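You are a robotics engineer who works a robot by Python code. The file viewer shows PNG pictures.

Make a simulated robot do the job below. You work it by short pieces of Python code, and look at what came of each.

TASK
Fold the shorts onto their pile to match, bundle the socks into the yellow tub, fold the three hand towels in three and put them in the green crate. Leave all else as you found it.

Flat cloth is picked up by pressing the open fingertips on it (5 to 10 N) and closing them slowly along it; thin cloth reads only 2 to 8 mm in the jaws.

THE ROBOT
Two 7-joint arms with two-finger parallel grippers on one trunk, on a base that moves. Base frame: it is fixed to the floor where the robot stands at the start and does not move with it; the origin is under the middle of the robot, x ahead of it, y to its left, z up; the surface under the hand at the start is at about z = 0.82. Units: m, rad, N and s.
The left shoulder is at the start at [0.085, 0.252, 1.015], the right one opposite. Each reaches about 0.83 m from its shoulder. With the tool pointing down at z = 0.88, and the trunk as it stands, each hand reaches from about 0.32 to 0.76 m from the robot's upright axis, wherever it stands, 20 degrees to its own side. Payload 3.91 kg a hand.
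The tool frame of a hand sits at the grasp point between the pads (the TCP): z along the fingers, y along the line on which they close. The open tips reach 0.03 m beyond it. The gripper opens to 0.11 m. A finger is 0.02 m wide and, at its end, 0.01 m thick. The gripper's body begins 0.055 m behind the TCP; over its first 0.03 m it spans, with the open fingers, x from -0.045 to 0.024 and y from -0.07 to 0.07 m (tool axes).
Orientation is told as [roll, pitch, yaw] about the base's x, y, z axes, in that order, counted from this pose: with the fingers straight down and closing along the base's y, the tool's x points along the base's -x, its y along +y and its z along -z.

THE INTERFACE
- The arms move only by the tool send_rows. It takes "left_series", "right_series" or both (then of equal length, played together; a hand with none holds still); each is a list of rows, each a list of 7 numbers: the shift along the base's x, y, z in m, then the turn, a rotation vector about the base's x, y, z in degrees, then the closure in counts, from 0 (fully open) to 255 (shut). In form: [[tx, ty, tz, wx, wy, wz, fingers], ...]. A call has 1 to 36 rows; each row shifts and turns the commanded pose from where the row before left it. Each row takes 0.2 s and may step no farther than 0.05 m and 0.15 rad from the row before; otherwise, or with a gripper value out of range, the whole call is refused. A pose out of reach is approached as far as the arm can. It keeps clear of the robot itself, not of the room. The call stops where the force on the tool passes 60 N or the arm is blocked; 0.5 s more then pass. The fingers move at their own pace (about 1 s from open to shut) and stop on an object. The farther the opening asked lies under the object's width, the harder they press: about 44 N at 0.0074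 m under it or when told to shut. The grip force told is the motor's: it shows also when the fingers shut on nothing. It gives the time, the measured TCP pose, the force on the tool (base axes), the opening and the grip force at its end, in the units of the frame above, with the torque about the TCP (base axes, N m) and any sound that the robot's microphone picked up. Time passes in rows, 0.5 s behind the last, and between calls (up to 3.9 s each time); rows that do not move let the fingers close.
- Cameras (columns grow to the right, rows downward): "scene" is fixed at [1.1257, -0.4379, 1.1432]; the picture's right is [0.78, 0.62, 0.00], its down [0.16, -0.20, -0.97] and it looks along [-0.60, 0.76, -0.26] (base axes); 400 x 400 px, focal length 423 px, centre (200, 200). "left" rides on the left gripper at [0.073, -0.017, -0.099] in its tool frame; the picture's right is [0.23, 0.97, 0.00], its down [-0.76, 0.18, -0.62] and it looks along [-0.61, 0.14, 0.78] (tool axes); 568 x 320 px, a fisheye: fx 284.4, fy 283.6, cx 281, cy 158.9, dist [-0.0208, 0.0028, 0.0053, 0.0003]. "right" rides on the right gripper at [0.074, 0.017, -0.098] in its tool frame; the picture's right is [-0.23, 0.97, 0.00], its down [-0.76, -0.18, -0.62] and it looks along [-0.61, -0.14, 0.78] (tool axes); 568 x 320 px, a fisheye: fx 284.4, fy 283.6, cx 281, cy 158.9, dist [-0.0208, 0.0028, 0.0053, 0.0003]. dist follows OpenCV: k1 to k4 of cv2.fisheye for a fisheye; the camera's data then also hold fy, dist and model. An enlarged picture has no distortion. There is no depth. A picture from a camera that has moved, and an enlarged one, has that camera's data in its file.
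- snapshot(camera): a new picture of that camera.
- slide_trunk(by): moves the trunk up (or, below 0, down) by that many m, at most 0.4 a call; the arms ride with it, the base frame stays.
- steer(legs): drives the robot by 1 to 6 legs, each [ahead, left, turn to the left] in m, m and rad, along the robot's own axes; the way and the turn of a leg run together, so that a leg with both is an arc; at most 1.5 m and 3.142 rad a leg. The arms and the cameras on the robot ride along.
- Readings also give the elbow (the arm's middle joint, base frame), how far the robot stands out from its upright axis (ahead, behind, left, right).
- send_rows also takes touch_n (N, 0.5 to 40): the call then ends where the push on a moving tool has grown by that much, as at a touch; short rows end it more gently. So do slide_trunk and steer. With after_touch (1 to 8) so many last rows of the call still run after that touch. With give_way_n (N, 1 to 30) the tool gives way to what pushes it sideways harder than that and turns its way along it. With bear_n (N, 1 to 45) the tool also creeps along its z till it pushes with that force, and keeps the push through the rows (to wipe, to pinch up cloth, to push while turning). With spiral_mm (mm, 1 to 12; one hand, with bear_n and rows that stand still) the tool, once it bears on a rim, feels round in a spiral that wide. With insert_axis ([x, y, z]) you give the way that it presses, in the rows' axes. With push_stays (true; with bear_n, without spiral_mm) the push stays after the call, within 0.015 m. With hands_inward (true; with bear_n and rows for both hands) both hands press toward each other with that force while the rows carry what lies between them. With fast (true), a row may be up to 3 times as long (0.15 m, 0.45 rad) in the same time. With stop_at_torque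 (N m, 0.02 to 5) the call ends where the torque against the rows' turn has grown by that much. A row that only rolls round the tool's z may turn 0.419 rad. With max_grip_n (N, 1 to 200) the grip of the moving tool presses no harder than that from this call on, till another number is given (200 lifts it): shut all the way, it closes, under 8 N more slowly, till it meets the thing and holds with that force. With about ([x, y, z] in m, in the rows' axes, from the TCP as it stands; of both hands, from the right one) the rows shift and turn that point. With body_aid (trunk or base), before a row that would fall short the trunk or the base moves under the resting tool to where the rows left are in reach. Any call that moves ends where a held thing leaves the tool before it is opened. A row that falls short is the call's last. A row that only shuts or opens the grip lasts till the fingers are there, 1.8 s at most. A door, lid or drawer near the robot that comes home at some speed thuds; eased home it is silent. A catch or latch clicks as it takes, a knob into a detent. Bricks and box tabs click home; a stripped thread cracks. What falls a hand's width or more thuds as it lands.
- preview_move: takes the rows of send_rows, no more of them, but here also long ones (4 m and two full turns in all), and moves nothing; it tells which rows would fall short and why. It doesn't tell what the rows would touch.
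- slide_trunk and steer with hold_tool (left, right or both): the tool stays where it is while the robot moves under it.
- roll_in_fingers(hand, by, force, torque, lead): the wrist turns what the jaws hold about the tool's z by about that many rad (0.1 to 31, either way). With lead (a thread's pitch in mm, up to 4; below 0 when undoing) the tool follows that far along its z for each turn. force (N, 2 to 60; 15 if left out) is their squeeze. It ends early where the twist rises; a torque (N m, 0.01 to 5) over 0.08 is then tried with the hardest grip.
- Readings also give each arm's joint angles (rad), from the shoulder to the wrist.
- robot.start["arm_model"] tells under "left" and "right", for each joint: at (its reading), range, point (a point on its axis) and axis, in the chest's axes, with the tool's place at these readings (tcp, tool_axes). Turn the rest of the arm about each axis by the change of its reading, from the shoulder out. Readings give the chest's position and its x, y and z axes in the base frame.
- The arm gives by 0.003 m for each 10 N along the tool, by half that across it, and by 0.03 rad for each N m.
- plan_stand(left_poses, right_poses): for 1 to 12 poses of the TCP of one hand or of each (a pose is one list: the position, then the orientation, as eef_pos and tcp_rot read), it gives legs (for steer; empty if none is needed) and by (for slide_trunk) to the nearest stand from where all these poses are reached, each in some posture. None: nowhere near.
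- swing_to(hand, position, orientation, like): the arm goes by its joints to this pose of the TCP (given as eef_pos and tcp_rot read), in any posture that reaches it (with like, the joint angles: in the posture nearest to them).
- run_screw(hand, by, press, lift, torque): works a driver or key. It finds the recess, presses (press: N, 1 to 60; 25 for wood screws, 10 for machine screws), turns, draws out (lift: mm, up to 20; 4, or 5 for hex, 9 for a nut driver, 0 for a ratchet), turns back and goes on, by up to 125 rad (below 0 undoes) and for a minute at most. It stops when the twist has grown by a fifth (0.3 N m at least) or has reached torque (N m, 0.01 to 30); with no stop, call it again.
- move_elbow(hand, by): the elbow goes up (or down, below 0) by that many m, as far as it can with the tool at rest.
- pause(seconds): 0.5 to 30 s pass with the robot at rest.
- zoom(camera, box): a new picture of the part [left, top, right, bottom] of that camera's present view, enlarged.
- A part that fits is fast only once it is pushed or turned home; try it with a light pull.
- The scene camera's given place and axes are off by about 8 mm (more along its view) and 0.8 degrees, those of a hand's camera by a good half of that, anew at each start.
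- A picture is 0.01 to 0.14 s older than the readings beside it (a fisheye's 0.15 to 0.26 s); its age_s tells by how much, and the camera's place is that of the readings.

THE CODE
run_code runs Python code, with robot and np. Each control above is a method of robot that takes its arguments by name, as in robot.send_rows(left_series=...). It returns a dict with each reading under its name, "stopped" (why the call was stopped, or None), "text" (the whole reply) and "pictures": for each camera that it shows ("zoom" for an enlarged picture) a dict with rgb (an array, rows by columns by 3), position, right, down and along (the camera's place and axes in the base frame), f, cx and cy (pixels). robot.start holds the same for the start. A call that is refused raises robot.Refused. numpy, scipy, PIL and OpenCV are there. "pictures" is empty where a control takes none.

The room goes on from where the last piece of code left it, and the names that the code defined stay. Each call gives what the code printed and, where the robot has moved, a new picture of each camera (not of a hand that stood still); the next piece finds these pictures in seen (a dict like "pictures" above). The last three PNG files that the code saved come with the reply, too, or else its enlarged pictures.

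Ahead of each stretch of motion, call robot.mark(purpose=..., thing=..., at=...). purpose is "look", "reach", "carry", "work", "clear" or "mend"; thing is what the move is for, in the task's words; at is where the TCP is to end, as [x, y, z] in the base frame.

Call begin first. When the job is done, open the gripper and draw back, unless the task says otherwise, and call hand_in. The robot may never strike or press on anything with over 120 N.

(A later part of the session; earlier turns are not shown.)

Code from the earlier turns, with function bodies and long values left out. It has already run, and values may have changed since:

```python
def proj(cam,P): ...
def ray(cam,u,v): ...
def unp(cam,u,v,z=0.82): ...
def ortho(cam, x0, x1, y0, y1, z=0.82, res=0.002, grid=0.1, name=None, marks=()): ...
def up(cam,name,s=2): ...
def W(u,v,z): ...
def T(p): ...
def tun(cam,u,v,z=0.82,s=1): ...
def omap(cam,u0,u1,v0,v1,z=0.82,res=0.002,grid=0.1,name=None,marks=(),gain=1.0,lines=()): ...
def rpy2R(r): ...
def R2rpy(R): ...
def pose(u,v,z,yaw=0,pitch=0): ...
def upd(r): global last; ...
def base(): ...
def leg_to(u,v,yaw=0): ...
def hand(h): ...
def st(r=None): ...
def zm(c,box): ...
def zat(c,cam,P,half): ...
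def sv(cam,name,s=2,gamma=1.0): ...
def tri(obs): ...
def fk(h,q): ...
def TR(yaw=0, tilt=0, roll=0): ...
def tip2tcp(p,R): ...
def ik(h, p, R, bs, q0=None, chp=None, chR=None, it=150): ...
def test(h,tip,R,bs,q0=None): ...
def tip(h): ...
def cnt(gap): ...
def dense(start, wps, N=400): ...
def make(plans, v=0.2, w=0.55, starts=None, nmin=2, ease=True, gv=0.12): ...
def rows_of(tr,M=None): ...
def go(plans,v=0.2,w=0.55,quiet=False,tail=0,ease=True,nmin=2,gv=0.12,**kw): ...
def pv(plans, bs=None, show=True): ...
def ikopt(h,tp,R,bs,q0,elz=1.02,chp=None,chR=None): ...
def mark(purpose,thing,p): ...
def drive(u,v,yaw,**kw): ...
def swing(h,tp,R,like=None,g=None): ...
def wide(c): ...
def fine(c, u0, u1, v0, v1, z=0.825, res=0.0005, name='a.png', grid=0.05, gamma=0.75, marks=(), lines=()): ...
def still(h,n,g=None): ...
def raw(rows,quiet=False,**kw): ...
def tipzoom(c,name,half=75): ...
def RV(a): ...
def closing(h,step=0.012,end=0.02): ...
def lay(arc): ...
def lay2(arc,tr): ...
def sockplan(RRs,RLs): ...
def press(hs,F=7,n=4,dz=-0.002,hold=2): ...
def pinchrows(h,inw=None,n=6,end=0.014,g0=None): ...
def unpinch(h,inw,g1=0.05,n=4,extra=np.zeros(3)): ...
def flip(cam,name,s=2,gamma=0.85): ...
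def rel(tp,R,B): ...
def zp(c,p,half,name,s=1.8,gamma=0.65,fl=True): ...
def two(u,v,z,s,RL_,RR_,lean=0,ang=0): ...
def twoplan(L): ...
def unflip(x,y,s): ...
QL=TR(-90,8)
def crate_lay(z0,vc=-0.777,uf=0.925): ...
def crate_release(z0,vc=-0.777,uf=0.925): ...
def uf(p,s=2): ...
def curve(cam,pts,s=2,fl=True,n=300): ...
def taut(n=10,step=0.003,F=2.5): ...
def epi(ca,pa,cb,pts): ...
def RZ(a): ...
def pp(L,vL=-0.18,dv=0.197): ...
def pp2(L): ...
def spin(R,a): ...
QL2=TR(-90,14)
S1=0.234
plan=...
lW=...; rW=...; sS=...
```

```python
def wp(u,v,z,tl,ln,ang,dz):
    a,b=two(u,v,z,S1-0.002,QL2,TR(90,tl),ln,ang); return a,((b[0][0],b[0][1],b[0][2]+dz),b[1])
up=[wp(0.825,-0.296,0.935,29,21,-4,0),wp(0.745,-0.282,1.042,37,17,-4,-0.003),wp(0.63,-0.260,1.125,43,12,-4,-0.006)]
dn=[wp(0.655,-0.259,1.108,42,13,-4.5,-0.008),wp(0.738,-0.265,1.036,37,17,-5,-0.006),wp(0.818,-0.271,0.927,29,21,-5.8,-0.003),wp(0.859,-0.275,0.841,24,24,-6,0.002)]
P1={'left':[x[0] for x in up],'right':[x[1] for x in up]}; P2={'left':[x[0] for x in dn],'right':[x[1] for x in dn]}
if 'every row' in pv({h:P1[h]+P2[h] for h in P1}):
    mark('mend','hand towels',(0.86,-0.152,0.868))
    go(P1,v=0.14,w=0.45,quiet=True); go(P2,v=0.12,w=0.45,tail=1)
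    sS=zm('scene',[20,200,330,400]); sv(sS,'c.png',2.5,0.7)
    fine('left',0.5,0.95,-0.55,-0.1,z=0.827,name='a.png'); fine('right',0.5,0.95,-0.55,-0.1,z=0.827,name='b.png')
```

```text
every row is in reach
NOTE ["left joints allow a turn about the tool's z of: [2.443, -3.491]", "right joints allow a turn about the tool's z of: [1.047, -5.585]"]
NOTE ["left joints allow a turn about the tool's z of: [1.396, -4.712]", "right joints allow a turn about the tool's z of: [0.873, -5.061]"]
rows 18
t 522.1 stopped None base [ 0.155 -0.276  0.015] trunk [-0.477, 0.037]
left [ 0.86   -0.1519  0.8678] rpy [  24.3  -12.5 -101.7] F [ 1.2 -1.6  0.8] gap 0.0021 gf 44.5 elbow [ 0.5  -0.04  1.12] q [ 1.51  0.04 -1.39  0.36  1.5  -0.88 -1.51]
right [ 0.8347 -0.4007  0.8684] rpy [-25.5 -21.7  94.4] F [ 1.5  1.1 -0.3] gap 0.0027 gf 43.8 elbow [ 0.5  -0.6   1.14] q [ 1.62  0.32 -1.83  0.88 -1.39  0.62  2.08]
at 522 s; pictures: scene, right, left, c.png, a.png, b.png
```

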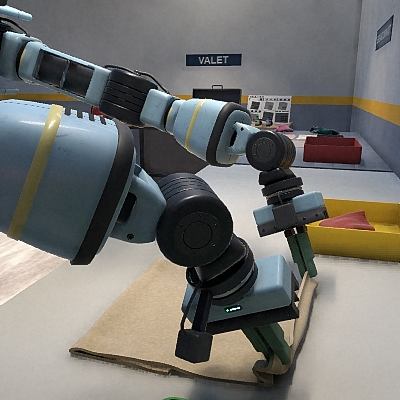

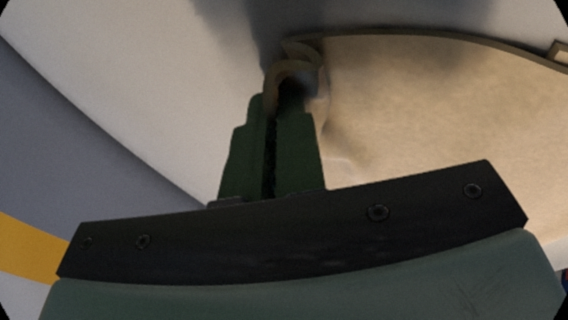

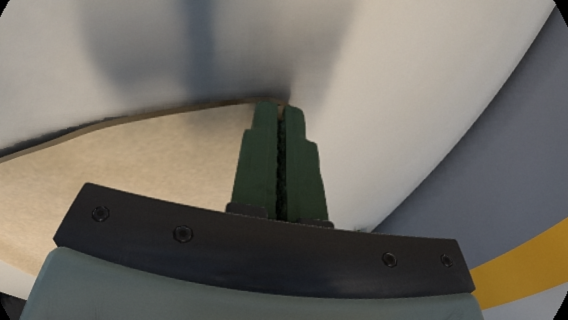

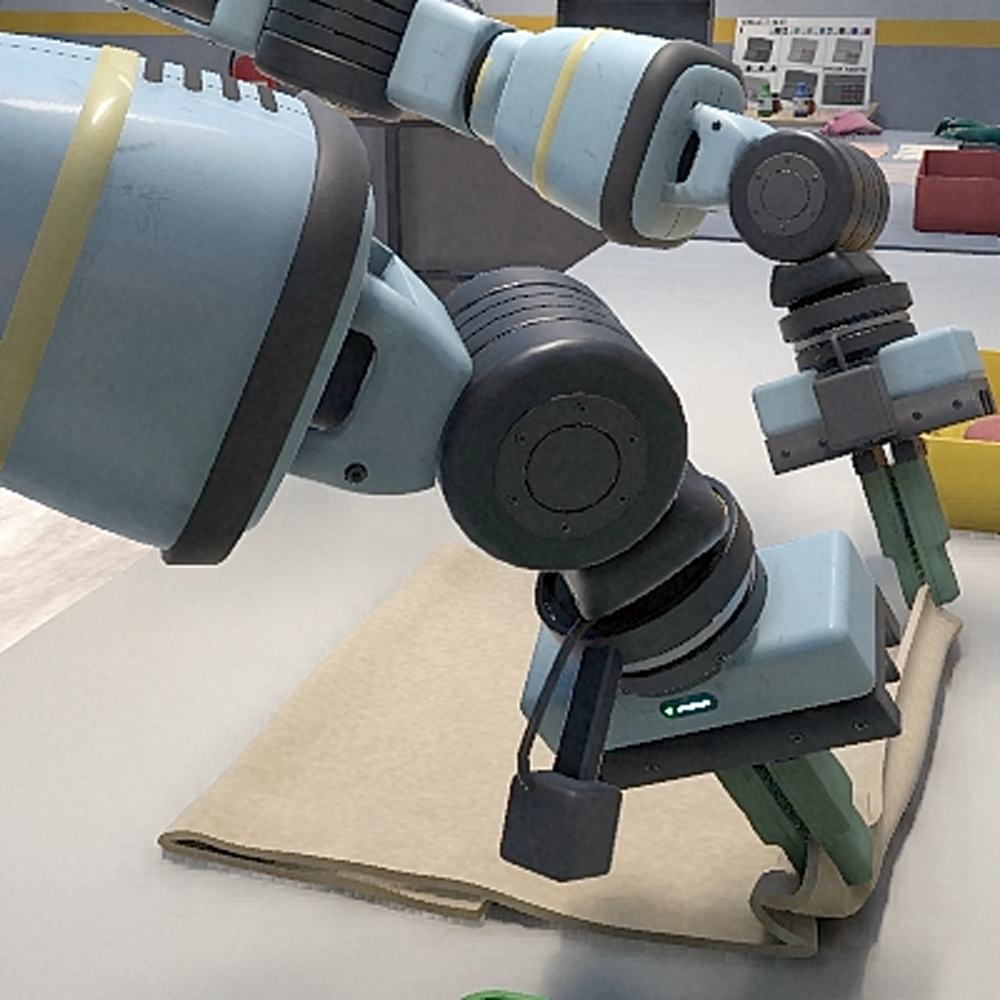

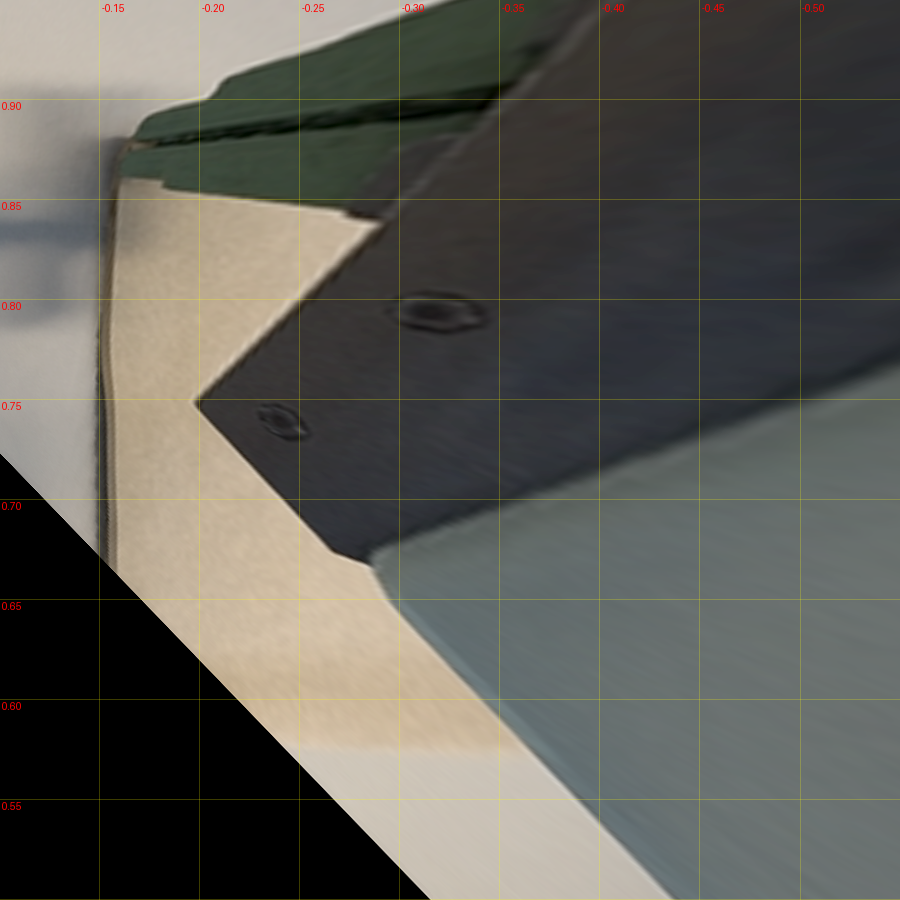

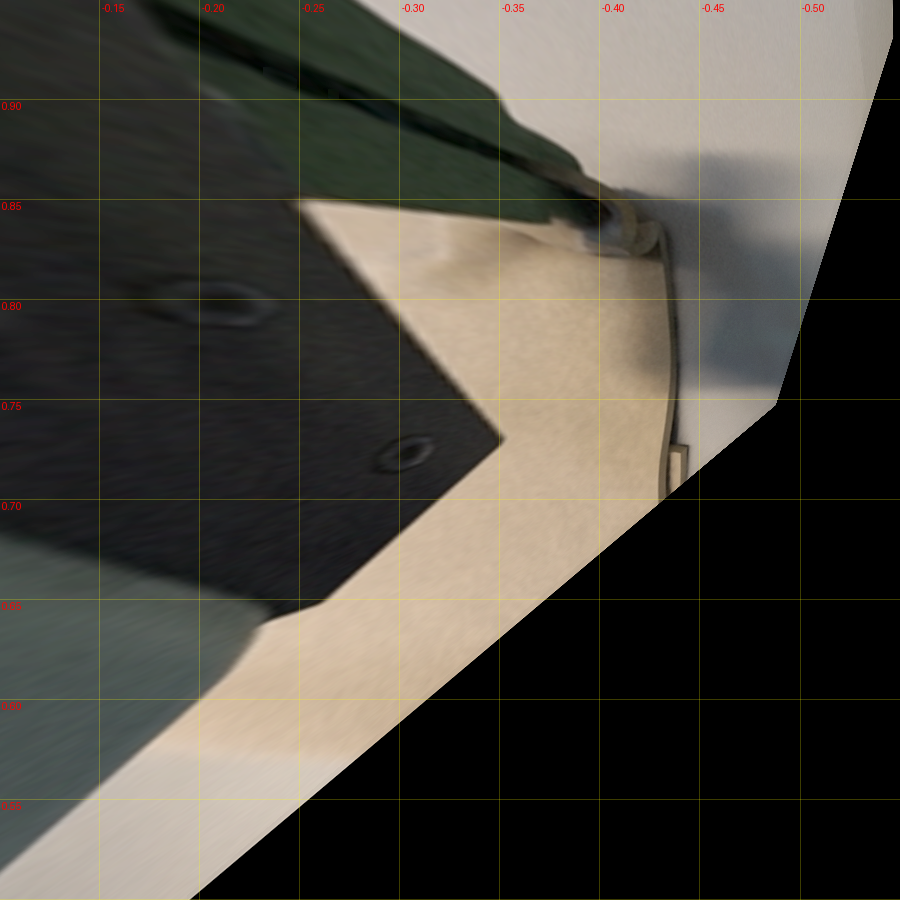

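```python
g=cnt(0.04); g8=cnt(0.08)
pl,RL=tip('left'); pr,Rr=tip('right'); print(pl,pr)
QLh=RV(-2)@TR(-92,8); QRh=RV(-2)@TR(88,8)
A1={'right':[((0.866,-0.394,0.842),Rr)]}
plan={'left':[((0.872,-0.152,0.838),RL,cnt(0.025)),((0.875,-0.115,0.839),RL,g),((0.865,-0.112,0.885),RL,cnt(0.05)),((0.742,-0.185,0.96),QLh,g8)],
      'right':[((0.868,-0.399,0.842),Rr,cnt(0.025)),((0.872,-0.432,0.85),RV(24)@TR(88,15),g),((0.862,-0.436,0.895),RV(20)@TR(88,10),cnt(0.05)),((0.733,-0.395,0.96),QRh,g8)]}
ok='every row' in pv(plan) and 'every row' in pv(A1)
QRm=TR(90,8)
print(pv(twoplan([(0.93,-0.777,1.06,0.19,QL,QRm,33,0),(1.0,-0.777,1.02,0.19,QL,QRm,44,0),(1.0,-0.777,0.975,0.19,QL,QRm,44,0),(0.89,-0.777,0.89,0.19,QL,QRm,30,0)]),bs=(0.235,-0.73,0),show=False))
if ok:
    mark('work','hand towels',(0.853,-0.405,0.867)); go(A1,v=0.06,quiet=True)
    mark('clear','hand towels',(0.742,-0.18,0.99))
    go(plan,v=0.13,w=0.6,gv=0.06)
    fine('left',0.5,0.95,-0.53,-0.08,z=0.827,name='a.png'); fine('right',0.5,0.95,-0.53,-0.08,z=0.827,name='b.png')
    sS=zm('scene',[20,220,330,400]); sv(sS,'c.png',2.5,0.7)
```

```text
[ 0.87093181 -0.1601762   0.84110365] [ 0.84679654 -0.38974747  0.84324329]
every row is in reach
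every row is in reach
every row is in reach
NOTE ["right joints allow a turn about the tool's z of: [1.047, -4.887]"]
NOTE ["left joints allow a turn about the tool's z of: [2.094, -3.84]", "right joints allow a turn about the tool's z of: [0.698, -5.411]"]
rows 13
t 526.2 stopped None base [ 0.155 -0.277  0.015] trunk [-0.477, 0.037]
left [ 0.7431 -0.1793  0.9902] rpy [ -2.   -8.3 -91.7] F [0.1 0.1 0. ] gap 0.0783 gf 0.0 elbow [0.51 0.04 1.19] q [ 1.72  0.28 -1.49  1.06  1.58 -1.48 -0.84]
right [ 0.7345 -0.3999  0.9895] rpy [ 1.2 -7.8 87.9] F [ 1.3  0.2 -0.3] gap 0.078 gf 0.1 elbow [ 0.51 -0.62  1.24] q [ 1.93  0.38 -1.88  1.22 -1.29  1.26  2.39]
at 526 s; pictures: scene, right, left, a.png, b.png, c.png
```

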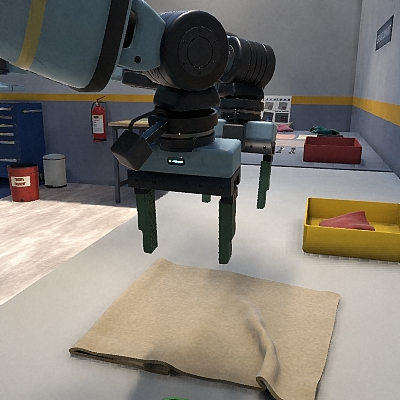

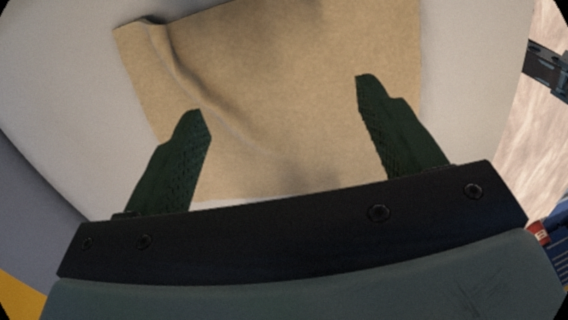

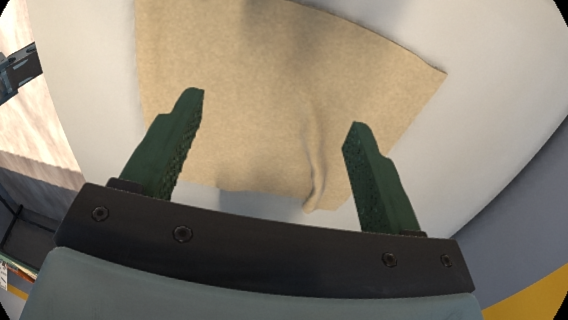

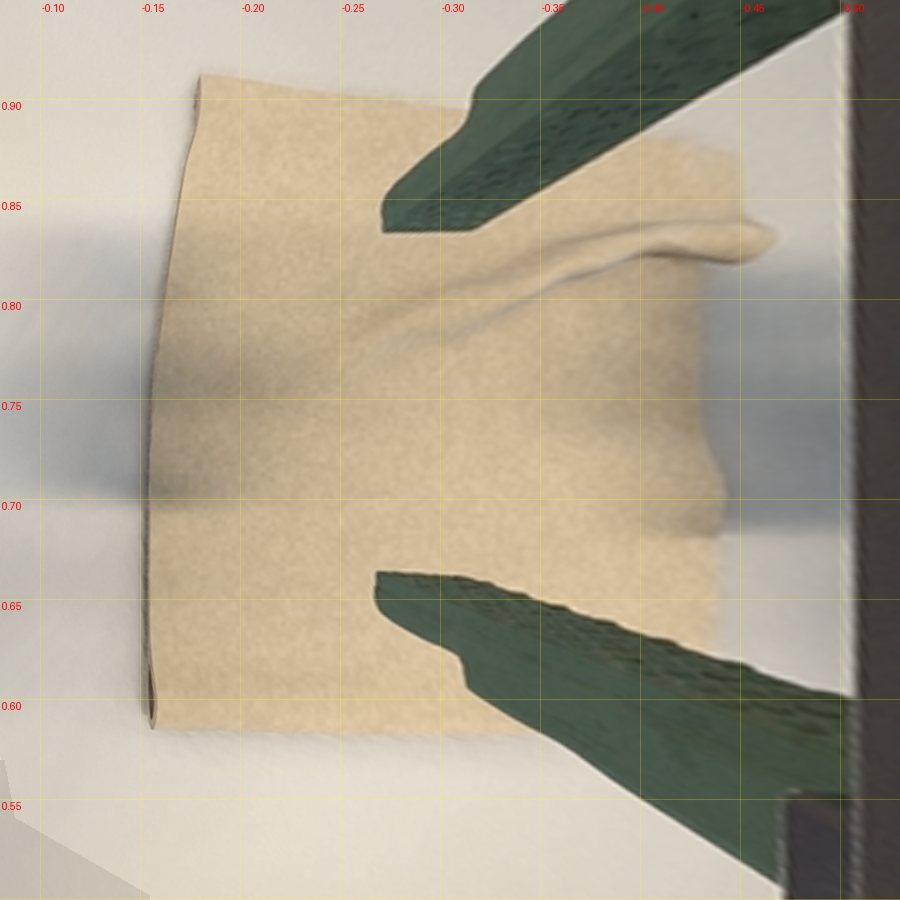

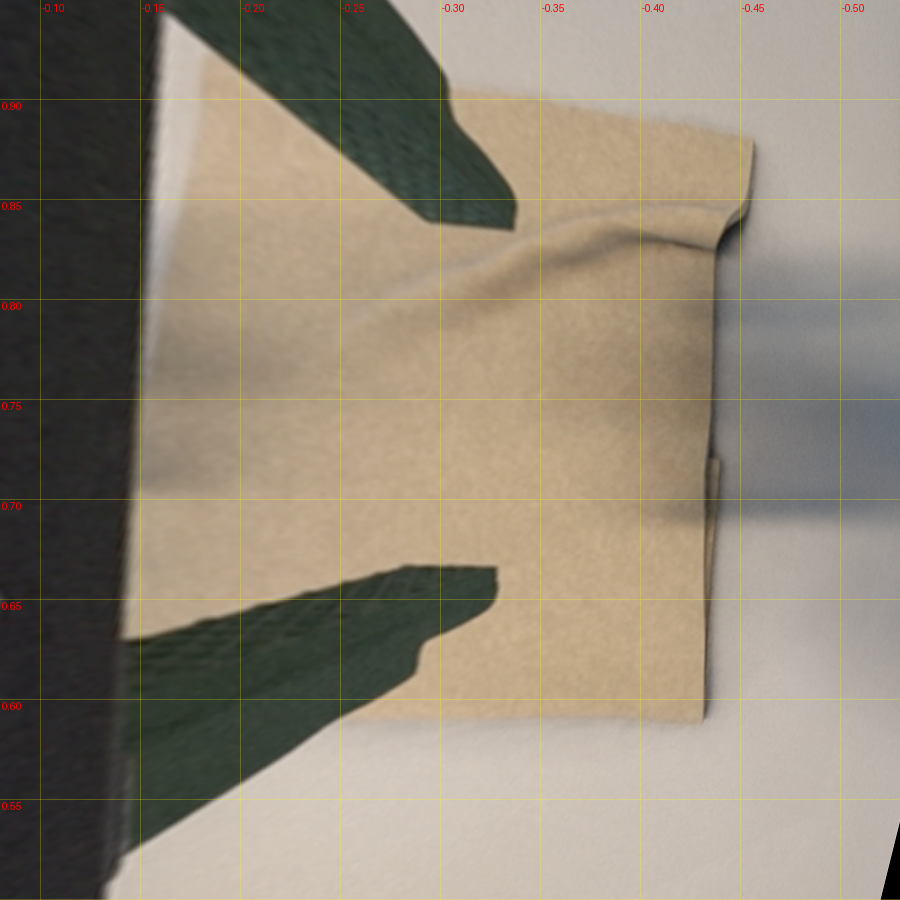

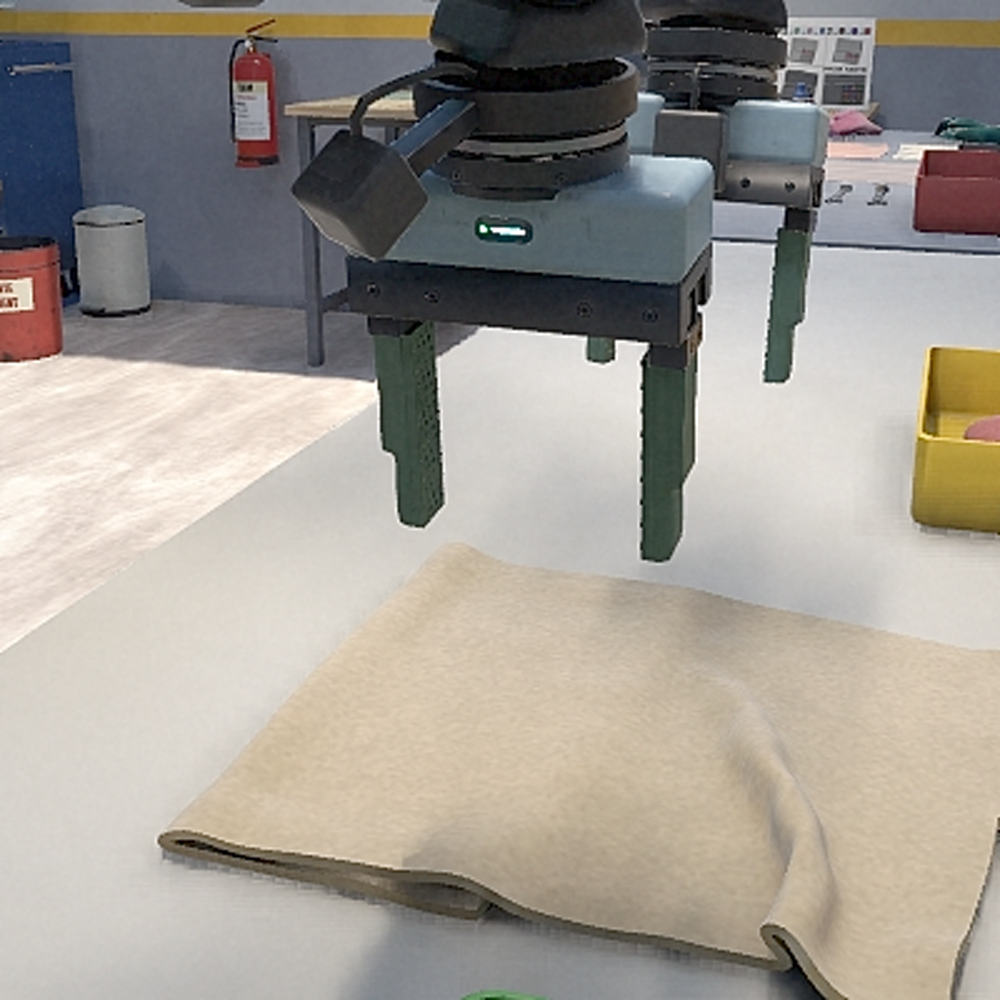

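```python
QLh=RV(-2)@TR(-91,8); QRh=RV(-2)@TR(89,8); g9=cnt(0.088)
plan={'left':[((0.754,-0.197,0.87),QLh,g9),((0.754,-0.197,0.834),QLh,g9)],'right':[((0.749,-0.393,0.873),QRh,g9),((0.749,-0.393,0.837),QRh,g9)]}
if 'every row' in pv(plan):
    mark('reach','hand towels',(0.755,-0.193,0.86))
    go(plan,v=0.12,quiet=True)
    press(['left','right'],F=9,n=2,hold=3); print(tip('left')[0],tip('right')[0])
    raw({h:pinchrows(h,n=10,end=0.022)+[[0,0,0,0,0,0,255]] for h in ('left','right')},bear_n=9,insert_axis=[0,0,-1])
    sS=zm('scene',[20,220,330,400]); sv(sS,'c.png',2.5,0.7)
    zp('left',tuple(tip('left')[0]),130,'a.png',s=1.5,gamma=0.7); zp('right',tuple(tip('right')[0]),130,'b.png',s=1.5,gamma=0.7)
```

```text
every row is in reach
NOTE ["left joints allow a turn about the tool's z of: [1.92, -4.014]", "right joints allow a turn about the tool's z of: [0.873, -5.236]"]
NOTE ['left_mean force: [-0.49, 1.45, 10.44]', 'right_mean force: [1.26, -0.84, 10.81]', "left joints allow a turn about the tool's z of: [1.92, -4.014]", "right joints allow a turn about the tool's z of: [0.873, -5.061]"]
[ 0.75442097 -0.19735829  0.82639223] [ 0.74943523 -0.39283483  0.82960779]
NOTE ['left_mean force: [-0.68, -0.58, 8.91]', 'right_mean force: [0.81, 1.02, 9.02]', "left joints allow a turn about the tool's z of: [1.92, -4.014]", "right joints allow a turn about the tool's z of: [0.873, -5.061]"]
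t 539.3 stopped None base [ 0.155 -0.277  0.015] trunk [-0.477, 0.037]
left [ 0.7546 -0.194   0.8575] rpy [ -1.7  -8.1 -90.7] F [-0.8 -0.5  8.8] gap 0.0081 gf 21.7 elbow [ 0.5  -0.02  1.12] q [ 1.52  0.09 -1.49  0.7   1.46 -1.3  -1.01]
right [ 0.7504 -0.396   0.8606] rpy [ 2.  -8.2 88.7] F [1.1 1.1 9.1] gap 0.0087 gf 44.0 elbow [ 0.51 -0.58  1.16] q [ 1.68  0.24 -1.89  0.88 -1.32  1.13  2.2 ]
tips {'left': array([ 0.7537, -0.1982,  0.8278]), 'right': array([ 0.7494, -0.3917,  0.8309])}
at 539 s; pictures: scene, right, left, c.png, a.png, b.png
```

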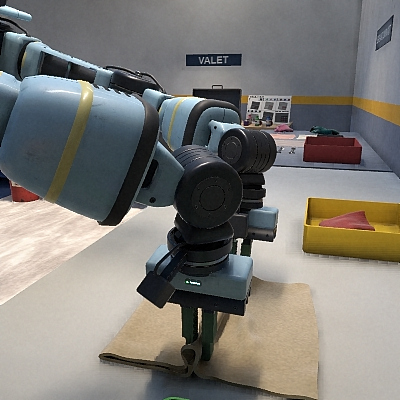

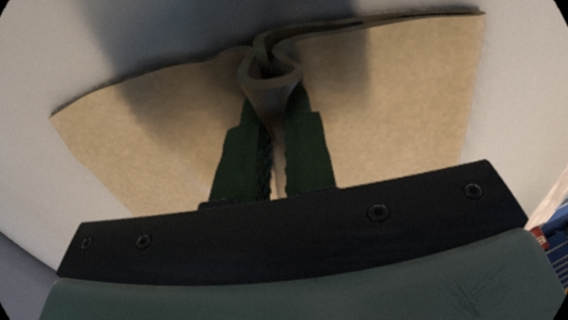

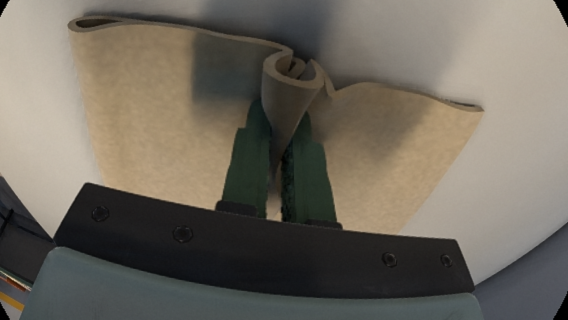

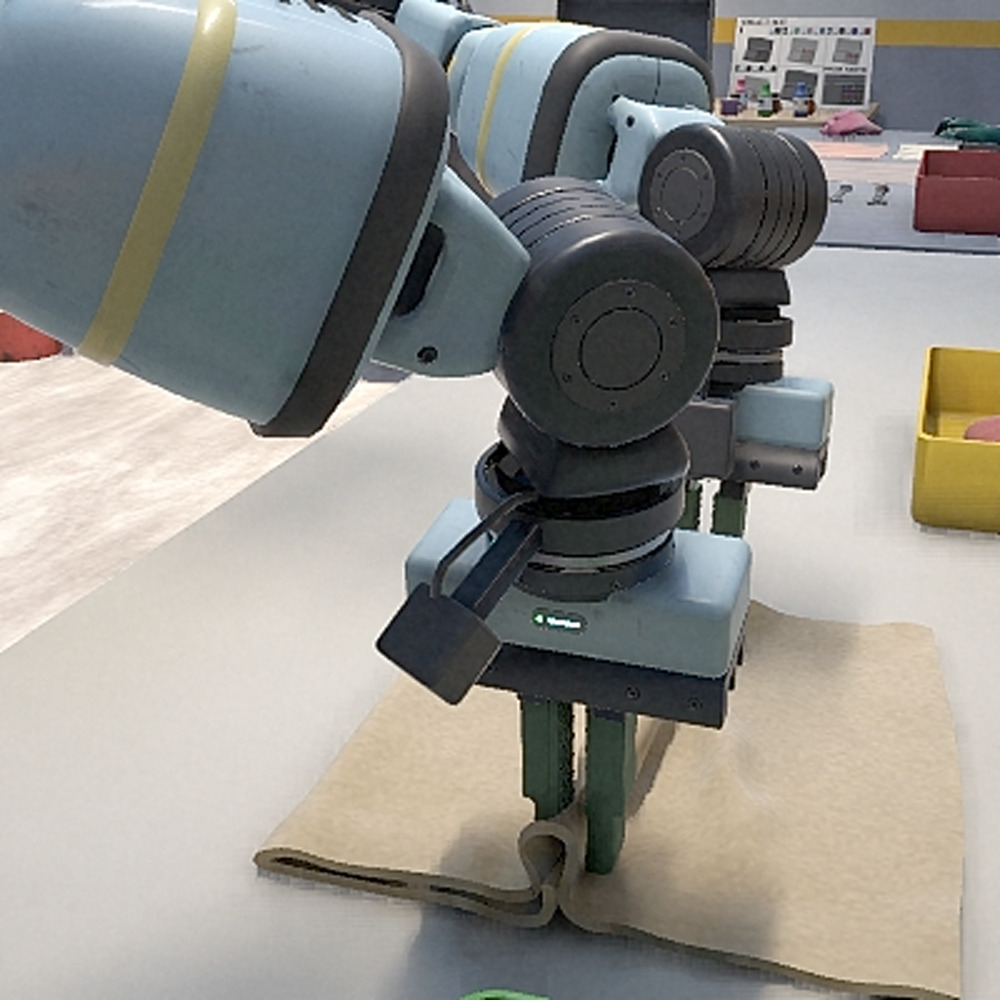

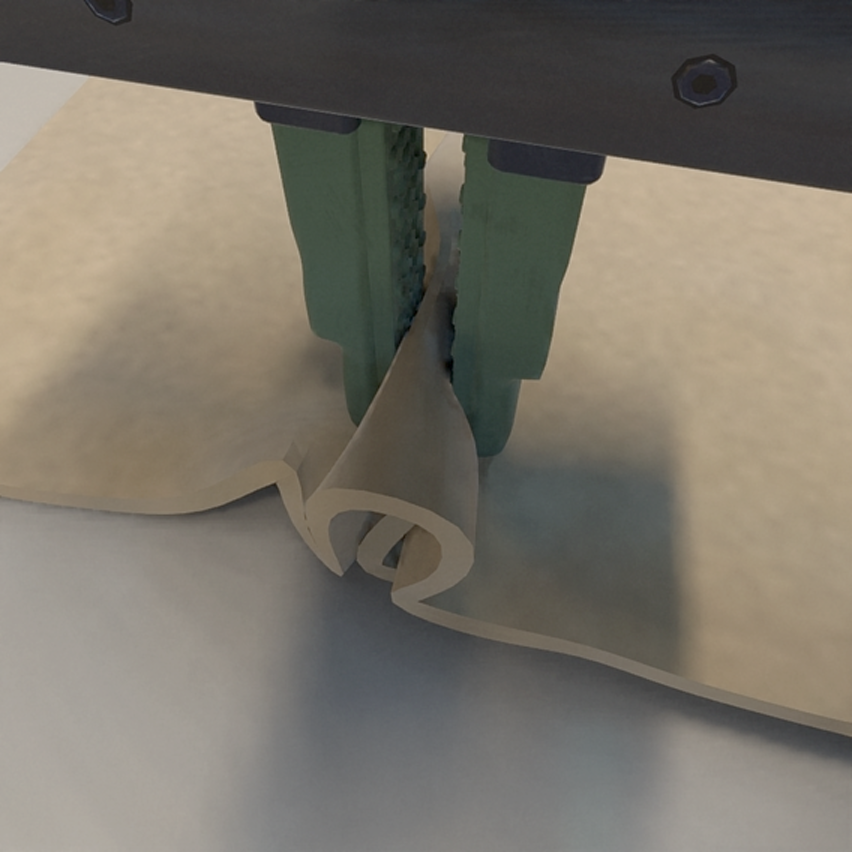

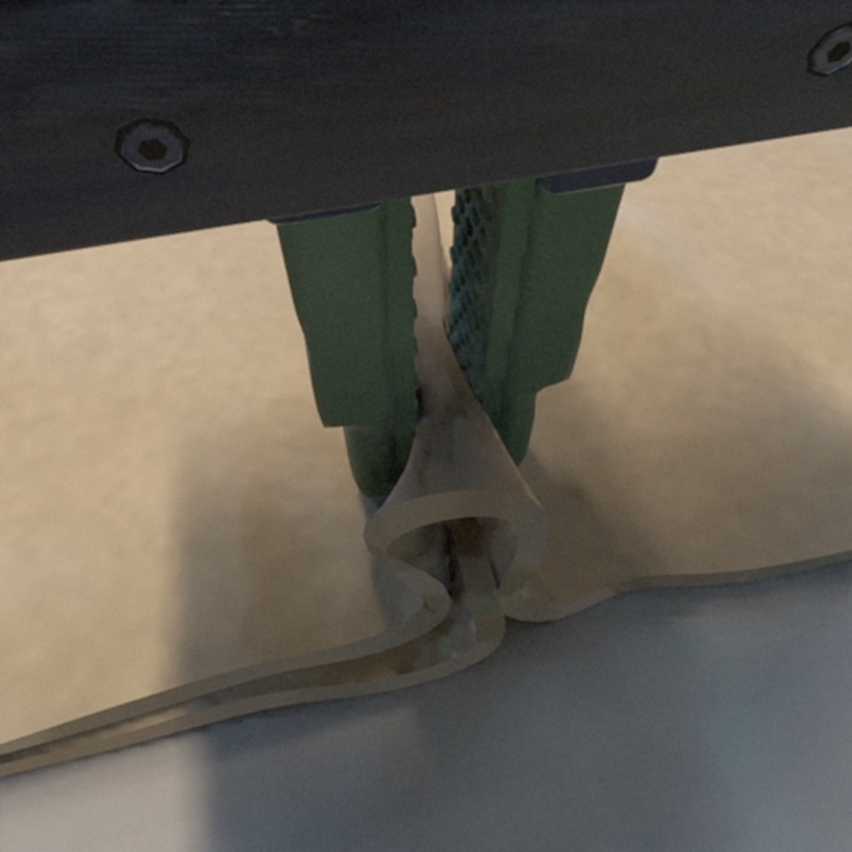

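```python
S2=float(np.linalg.norm((tip('left')[0]-tip('right')[0])[:2])); print(S2); QR=TR(90,8)
plan=twoplan([(0.751,-0.295,0.88,S2,QL,QR,0,-1),(0.742,-0.30,0.97,S2,QL,QR,7,-0.5),(0.72,-0.32,1.07,S2,QL,QR,15,0)])
if 'every row' in pv(plan):
    mark('carry','hand towels',(0.712,-0.22,1.098))
    go(plan,v=0.11,w=0.4,tail=1)
    sS=zm('scene',[20,60,300,340]); sv(sS,'c.png',2.5,0.7)
    flip(wide('left'),'a.png',1.6,0.7); flip(wide('right'),'b.png',1.6,0.7)
```

```text
0.19351070524274028
every row is in reach
NOTE ["left joints allow a turn about the tool's z of: [2.443, -3.491]", "right joints allow a turn about the tool's z of: [0.349, -5.585]"]
rows 14
t 542.6 stopped None base [ 0.155 -0.277  0.015] trunk [-0.477, 0.037]
left [ 0.7126 -0.2183  1.0929] rpy [ 14.6  -7.7 -92.1] F [ 0.8 -0.3  0.3] gap 0.0078 gf 20.4 elbow [0.5  0.07 1.23] q [ 1.84  0.36 -1.42  1.48  1.4  -1.49 -0.48]
right [ 0.7117 -0.4213  1.0939] rpy [-14.8  -7.4  91.9] F [ 1.4  0.4 -0.6] gap 0.0069 gf 39.7 elbow [ 0.47 -0.69  1.31] q [ 2.17  0.58 -1.87  1.62 -1.46  1.19  2.58]
at 544 s; pictures: scene, right, left, c.png, a.png, b.png
```

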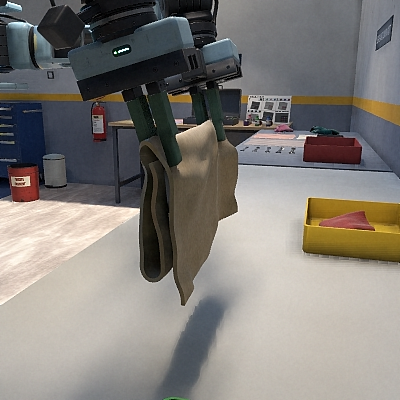

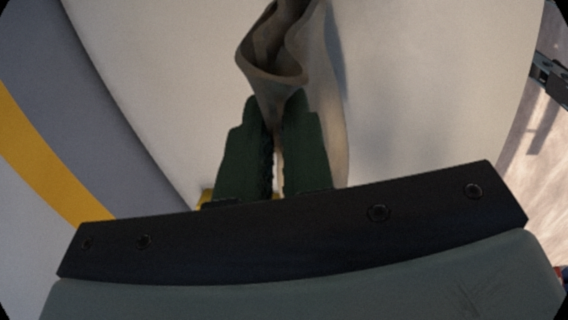

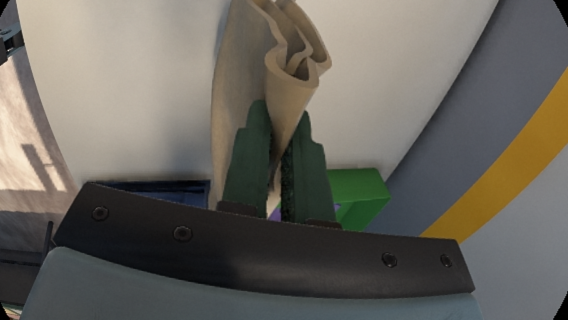

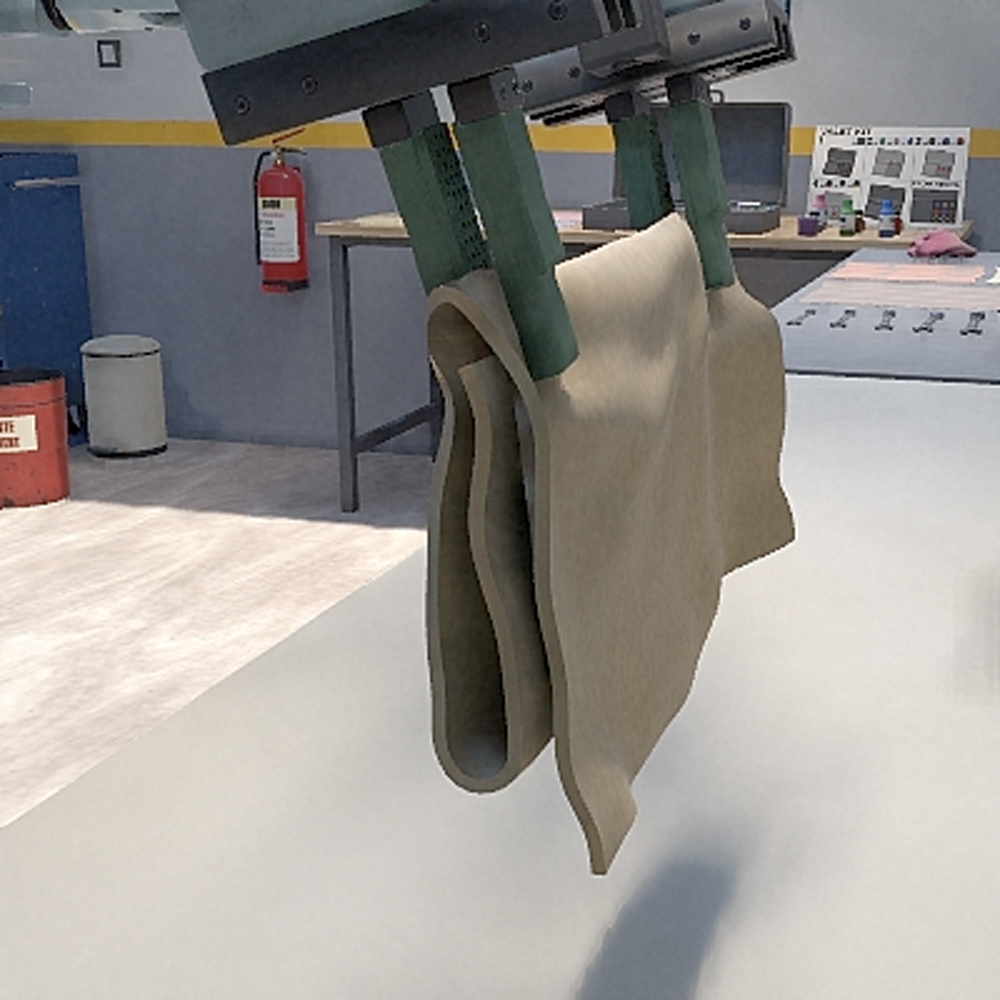

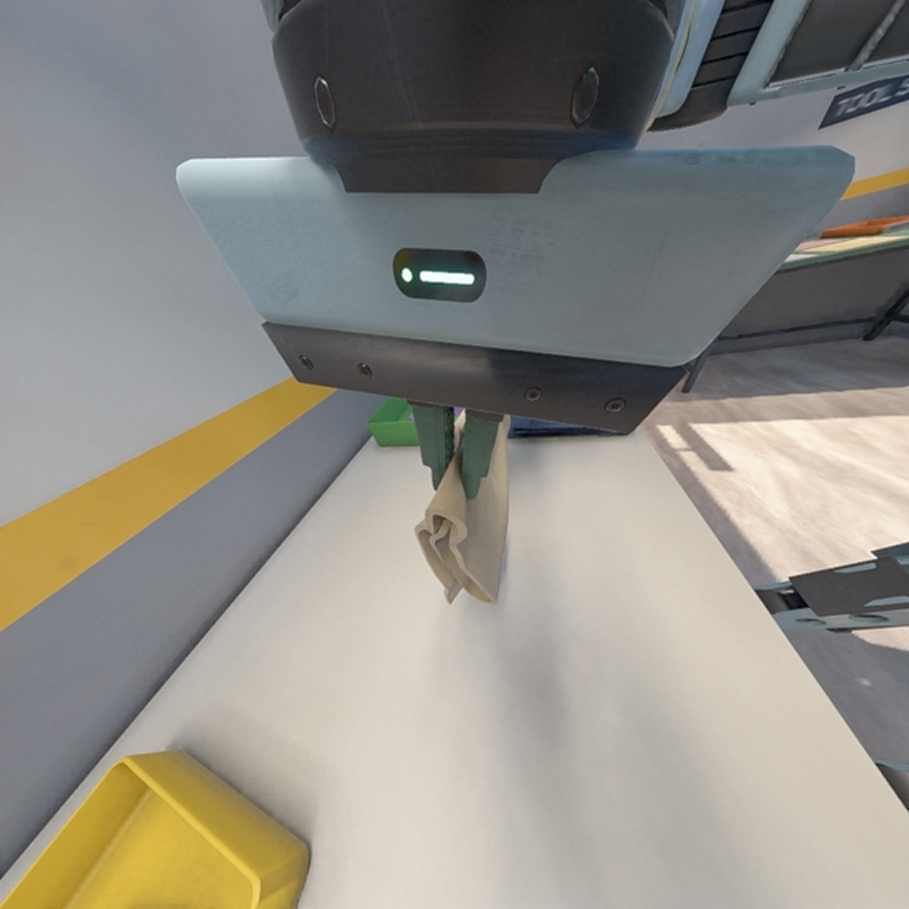

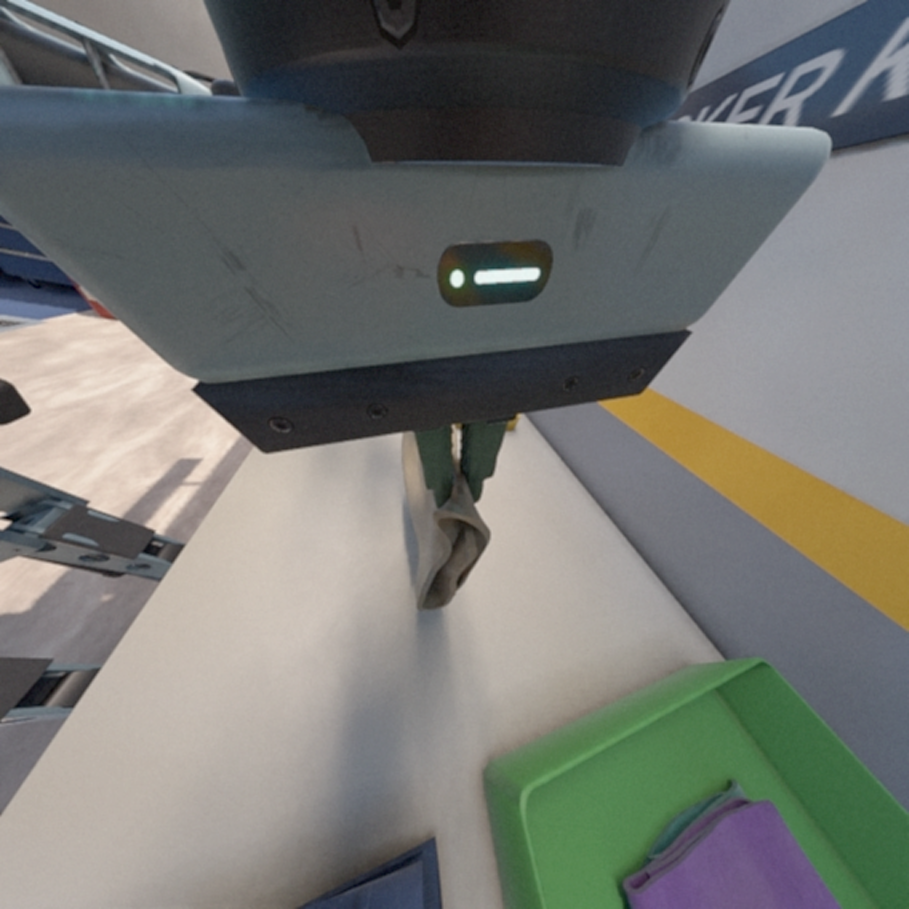

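```python
mark('carry','hand towels',(0.79,-0.68,1.093))
drive(0.23,-0.735,0); st()
fine('left',0.7,1.2,-1.05,-0.5,z=0.855,name='a.png',res=0.0006); fine('right',0.7,1.2,-1.05,-0.5,z=0.855,name='b.png',res=0.0006)
```

```text
t 549.0 stopped None base [ 0.233 -0.733  0.003] trunk [-0.478, 0.036]
left [ 0.7909 -0.6798  1.093 ] rpy [ 14.9  -7.5 -92.6] F [ 0.6 -0.3  0.2] gap 0.0078 gf 20.3 elbow [ 0.58 -0.39  1.23] q [ 1.84  0.36 -1.42  1.48  1.39 -1.49 -0.48]
right [ 0.788  -0.8833  1.0933] rpy [-15.   -7.5  91.4] F [ 1.5  0.4 -0.7] gap 0.0069 gf 39.3 elbow [ 0.55 -1.15  1.31] q [ 2.16  0.59 -1.87  1.62 -1.46  1.18  2.58]
at 550 s; pictures: scene, right, left, a.png, b.png
```

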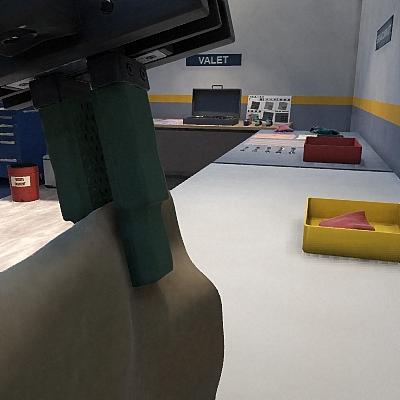

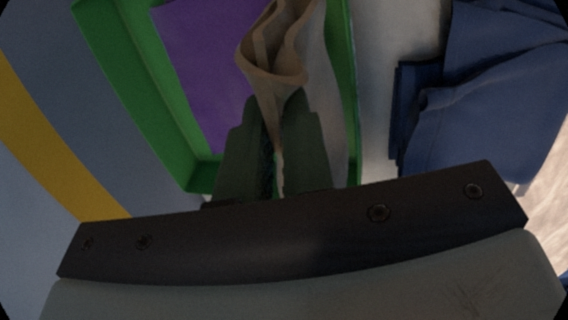

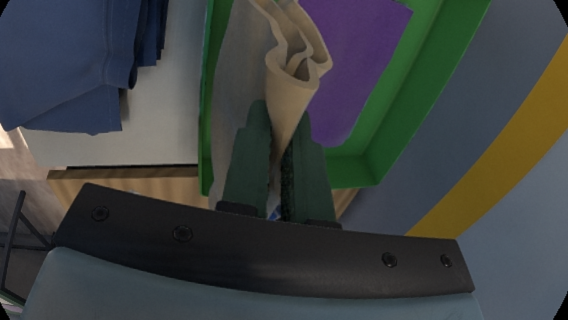

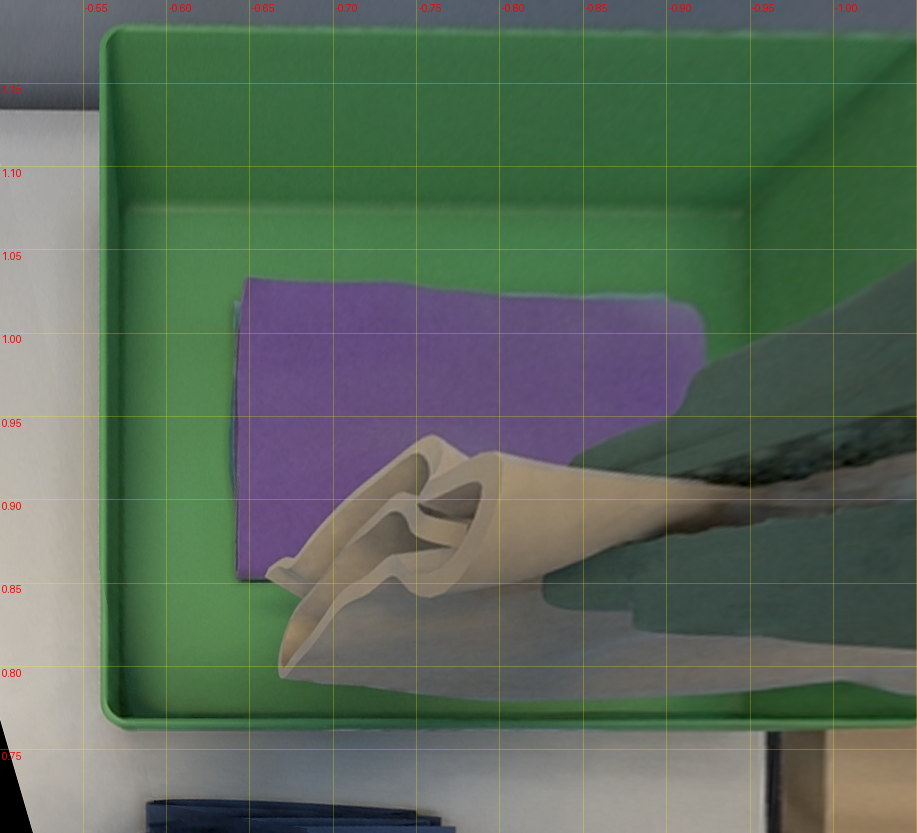

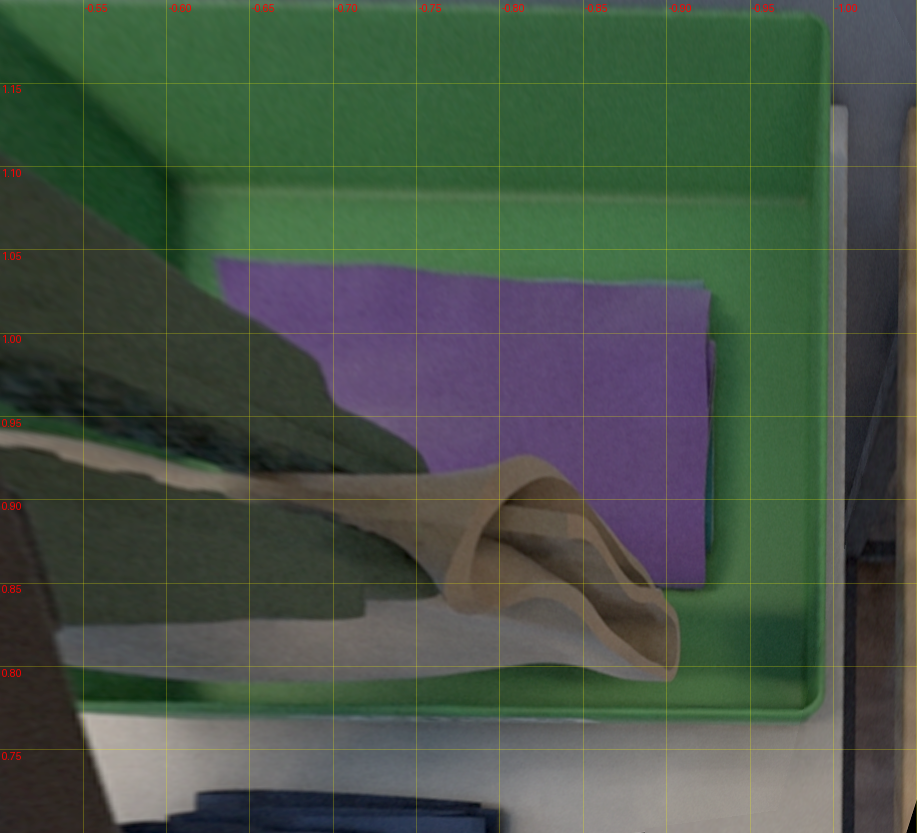

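```python
z0=0.86; vc=-0.782
plan=twoplan([(0.92,vc,1.065,S2,QL,QR,32,0),(1.000,vc,z0+0.165,S2,QL,QR,42,0),(1.003,vc,z0+0.118,S2,QL,QR,43,0),(0.957,vc,z0+0.083,S2,QL,QR,40,0),(0.918,vc,z0+0.05,S2,QL,QR,36,0),(0.892,vc,z0+0.03,S2,QL,QR,33,0)])
if 'every row' in pv(plan):
    mark('carry','hand towels',(0.876,-0.682,0.915))
    go(plan,v=0.10,w=0.45,tail=1)
    zp('left',(0.95,-0.65,0.87),100,'a.png',s=1.7,gamma=0.6); zp('right',(0.95,-0.915,0.87),100,'b.png',s=1.7,gamma=0.6)
```

```text
every row is in reach
NOTE ["left joints allow a turn about the tool's z of: [2.793, -4.363]", "right joints allow a turn about the tool's z of: [0.349, -5.934]"]
rows 23
t 554.5 stopped None base [ 0.233 -0.733  0.003] trunk [-0.478, 0.036]
left [ 0.8755 -0.6822  0.9144] rpy [ 33.3  -6.7 -94.4] F [ 1.7 -0.4  0.8] gap 0.0078 gf 19.9 elbow [ 0.58 -0.42  1.13] q [ 1.56  0.27 -1.58  1.22  0.88 -0.98 -0.47]
right [ 0.8755 -0.8841  0.9145] rpy [-33.4  -6.8  94.2] F [ 1.4  0.3 -0.6] gap 0.0069 gf 39.9 elbow [ 0.58 -1.11  1.2 ] q [ 1.82  0.46 -2.01  1.36 -2.04  0.7   2.77]
at 555 s; pictures: scene, right, left, a.png, b.png
```

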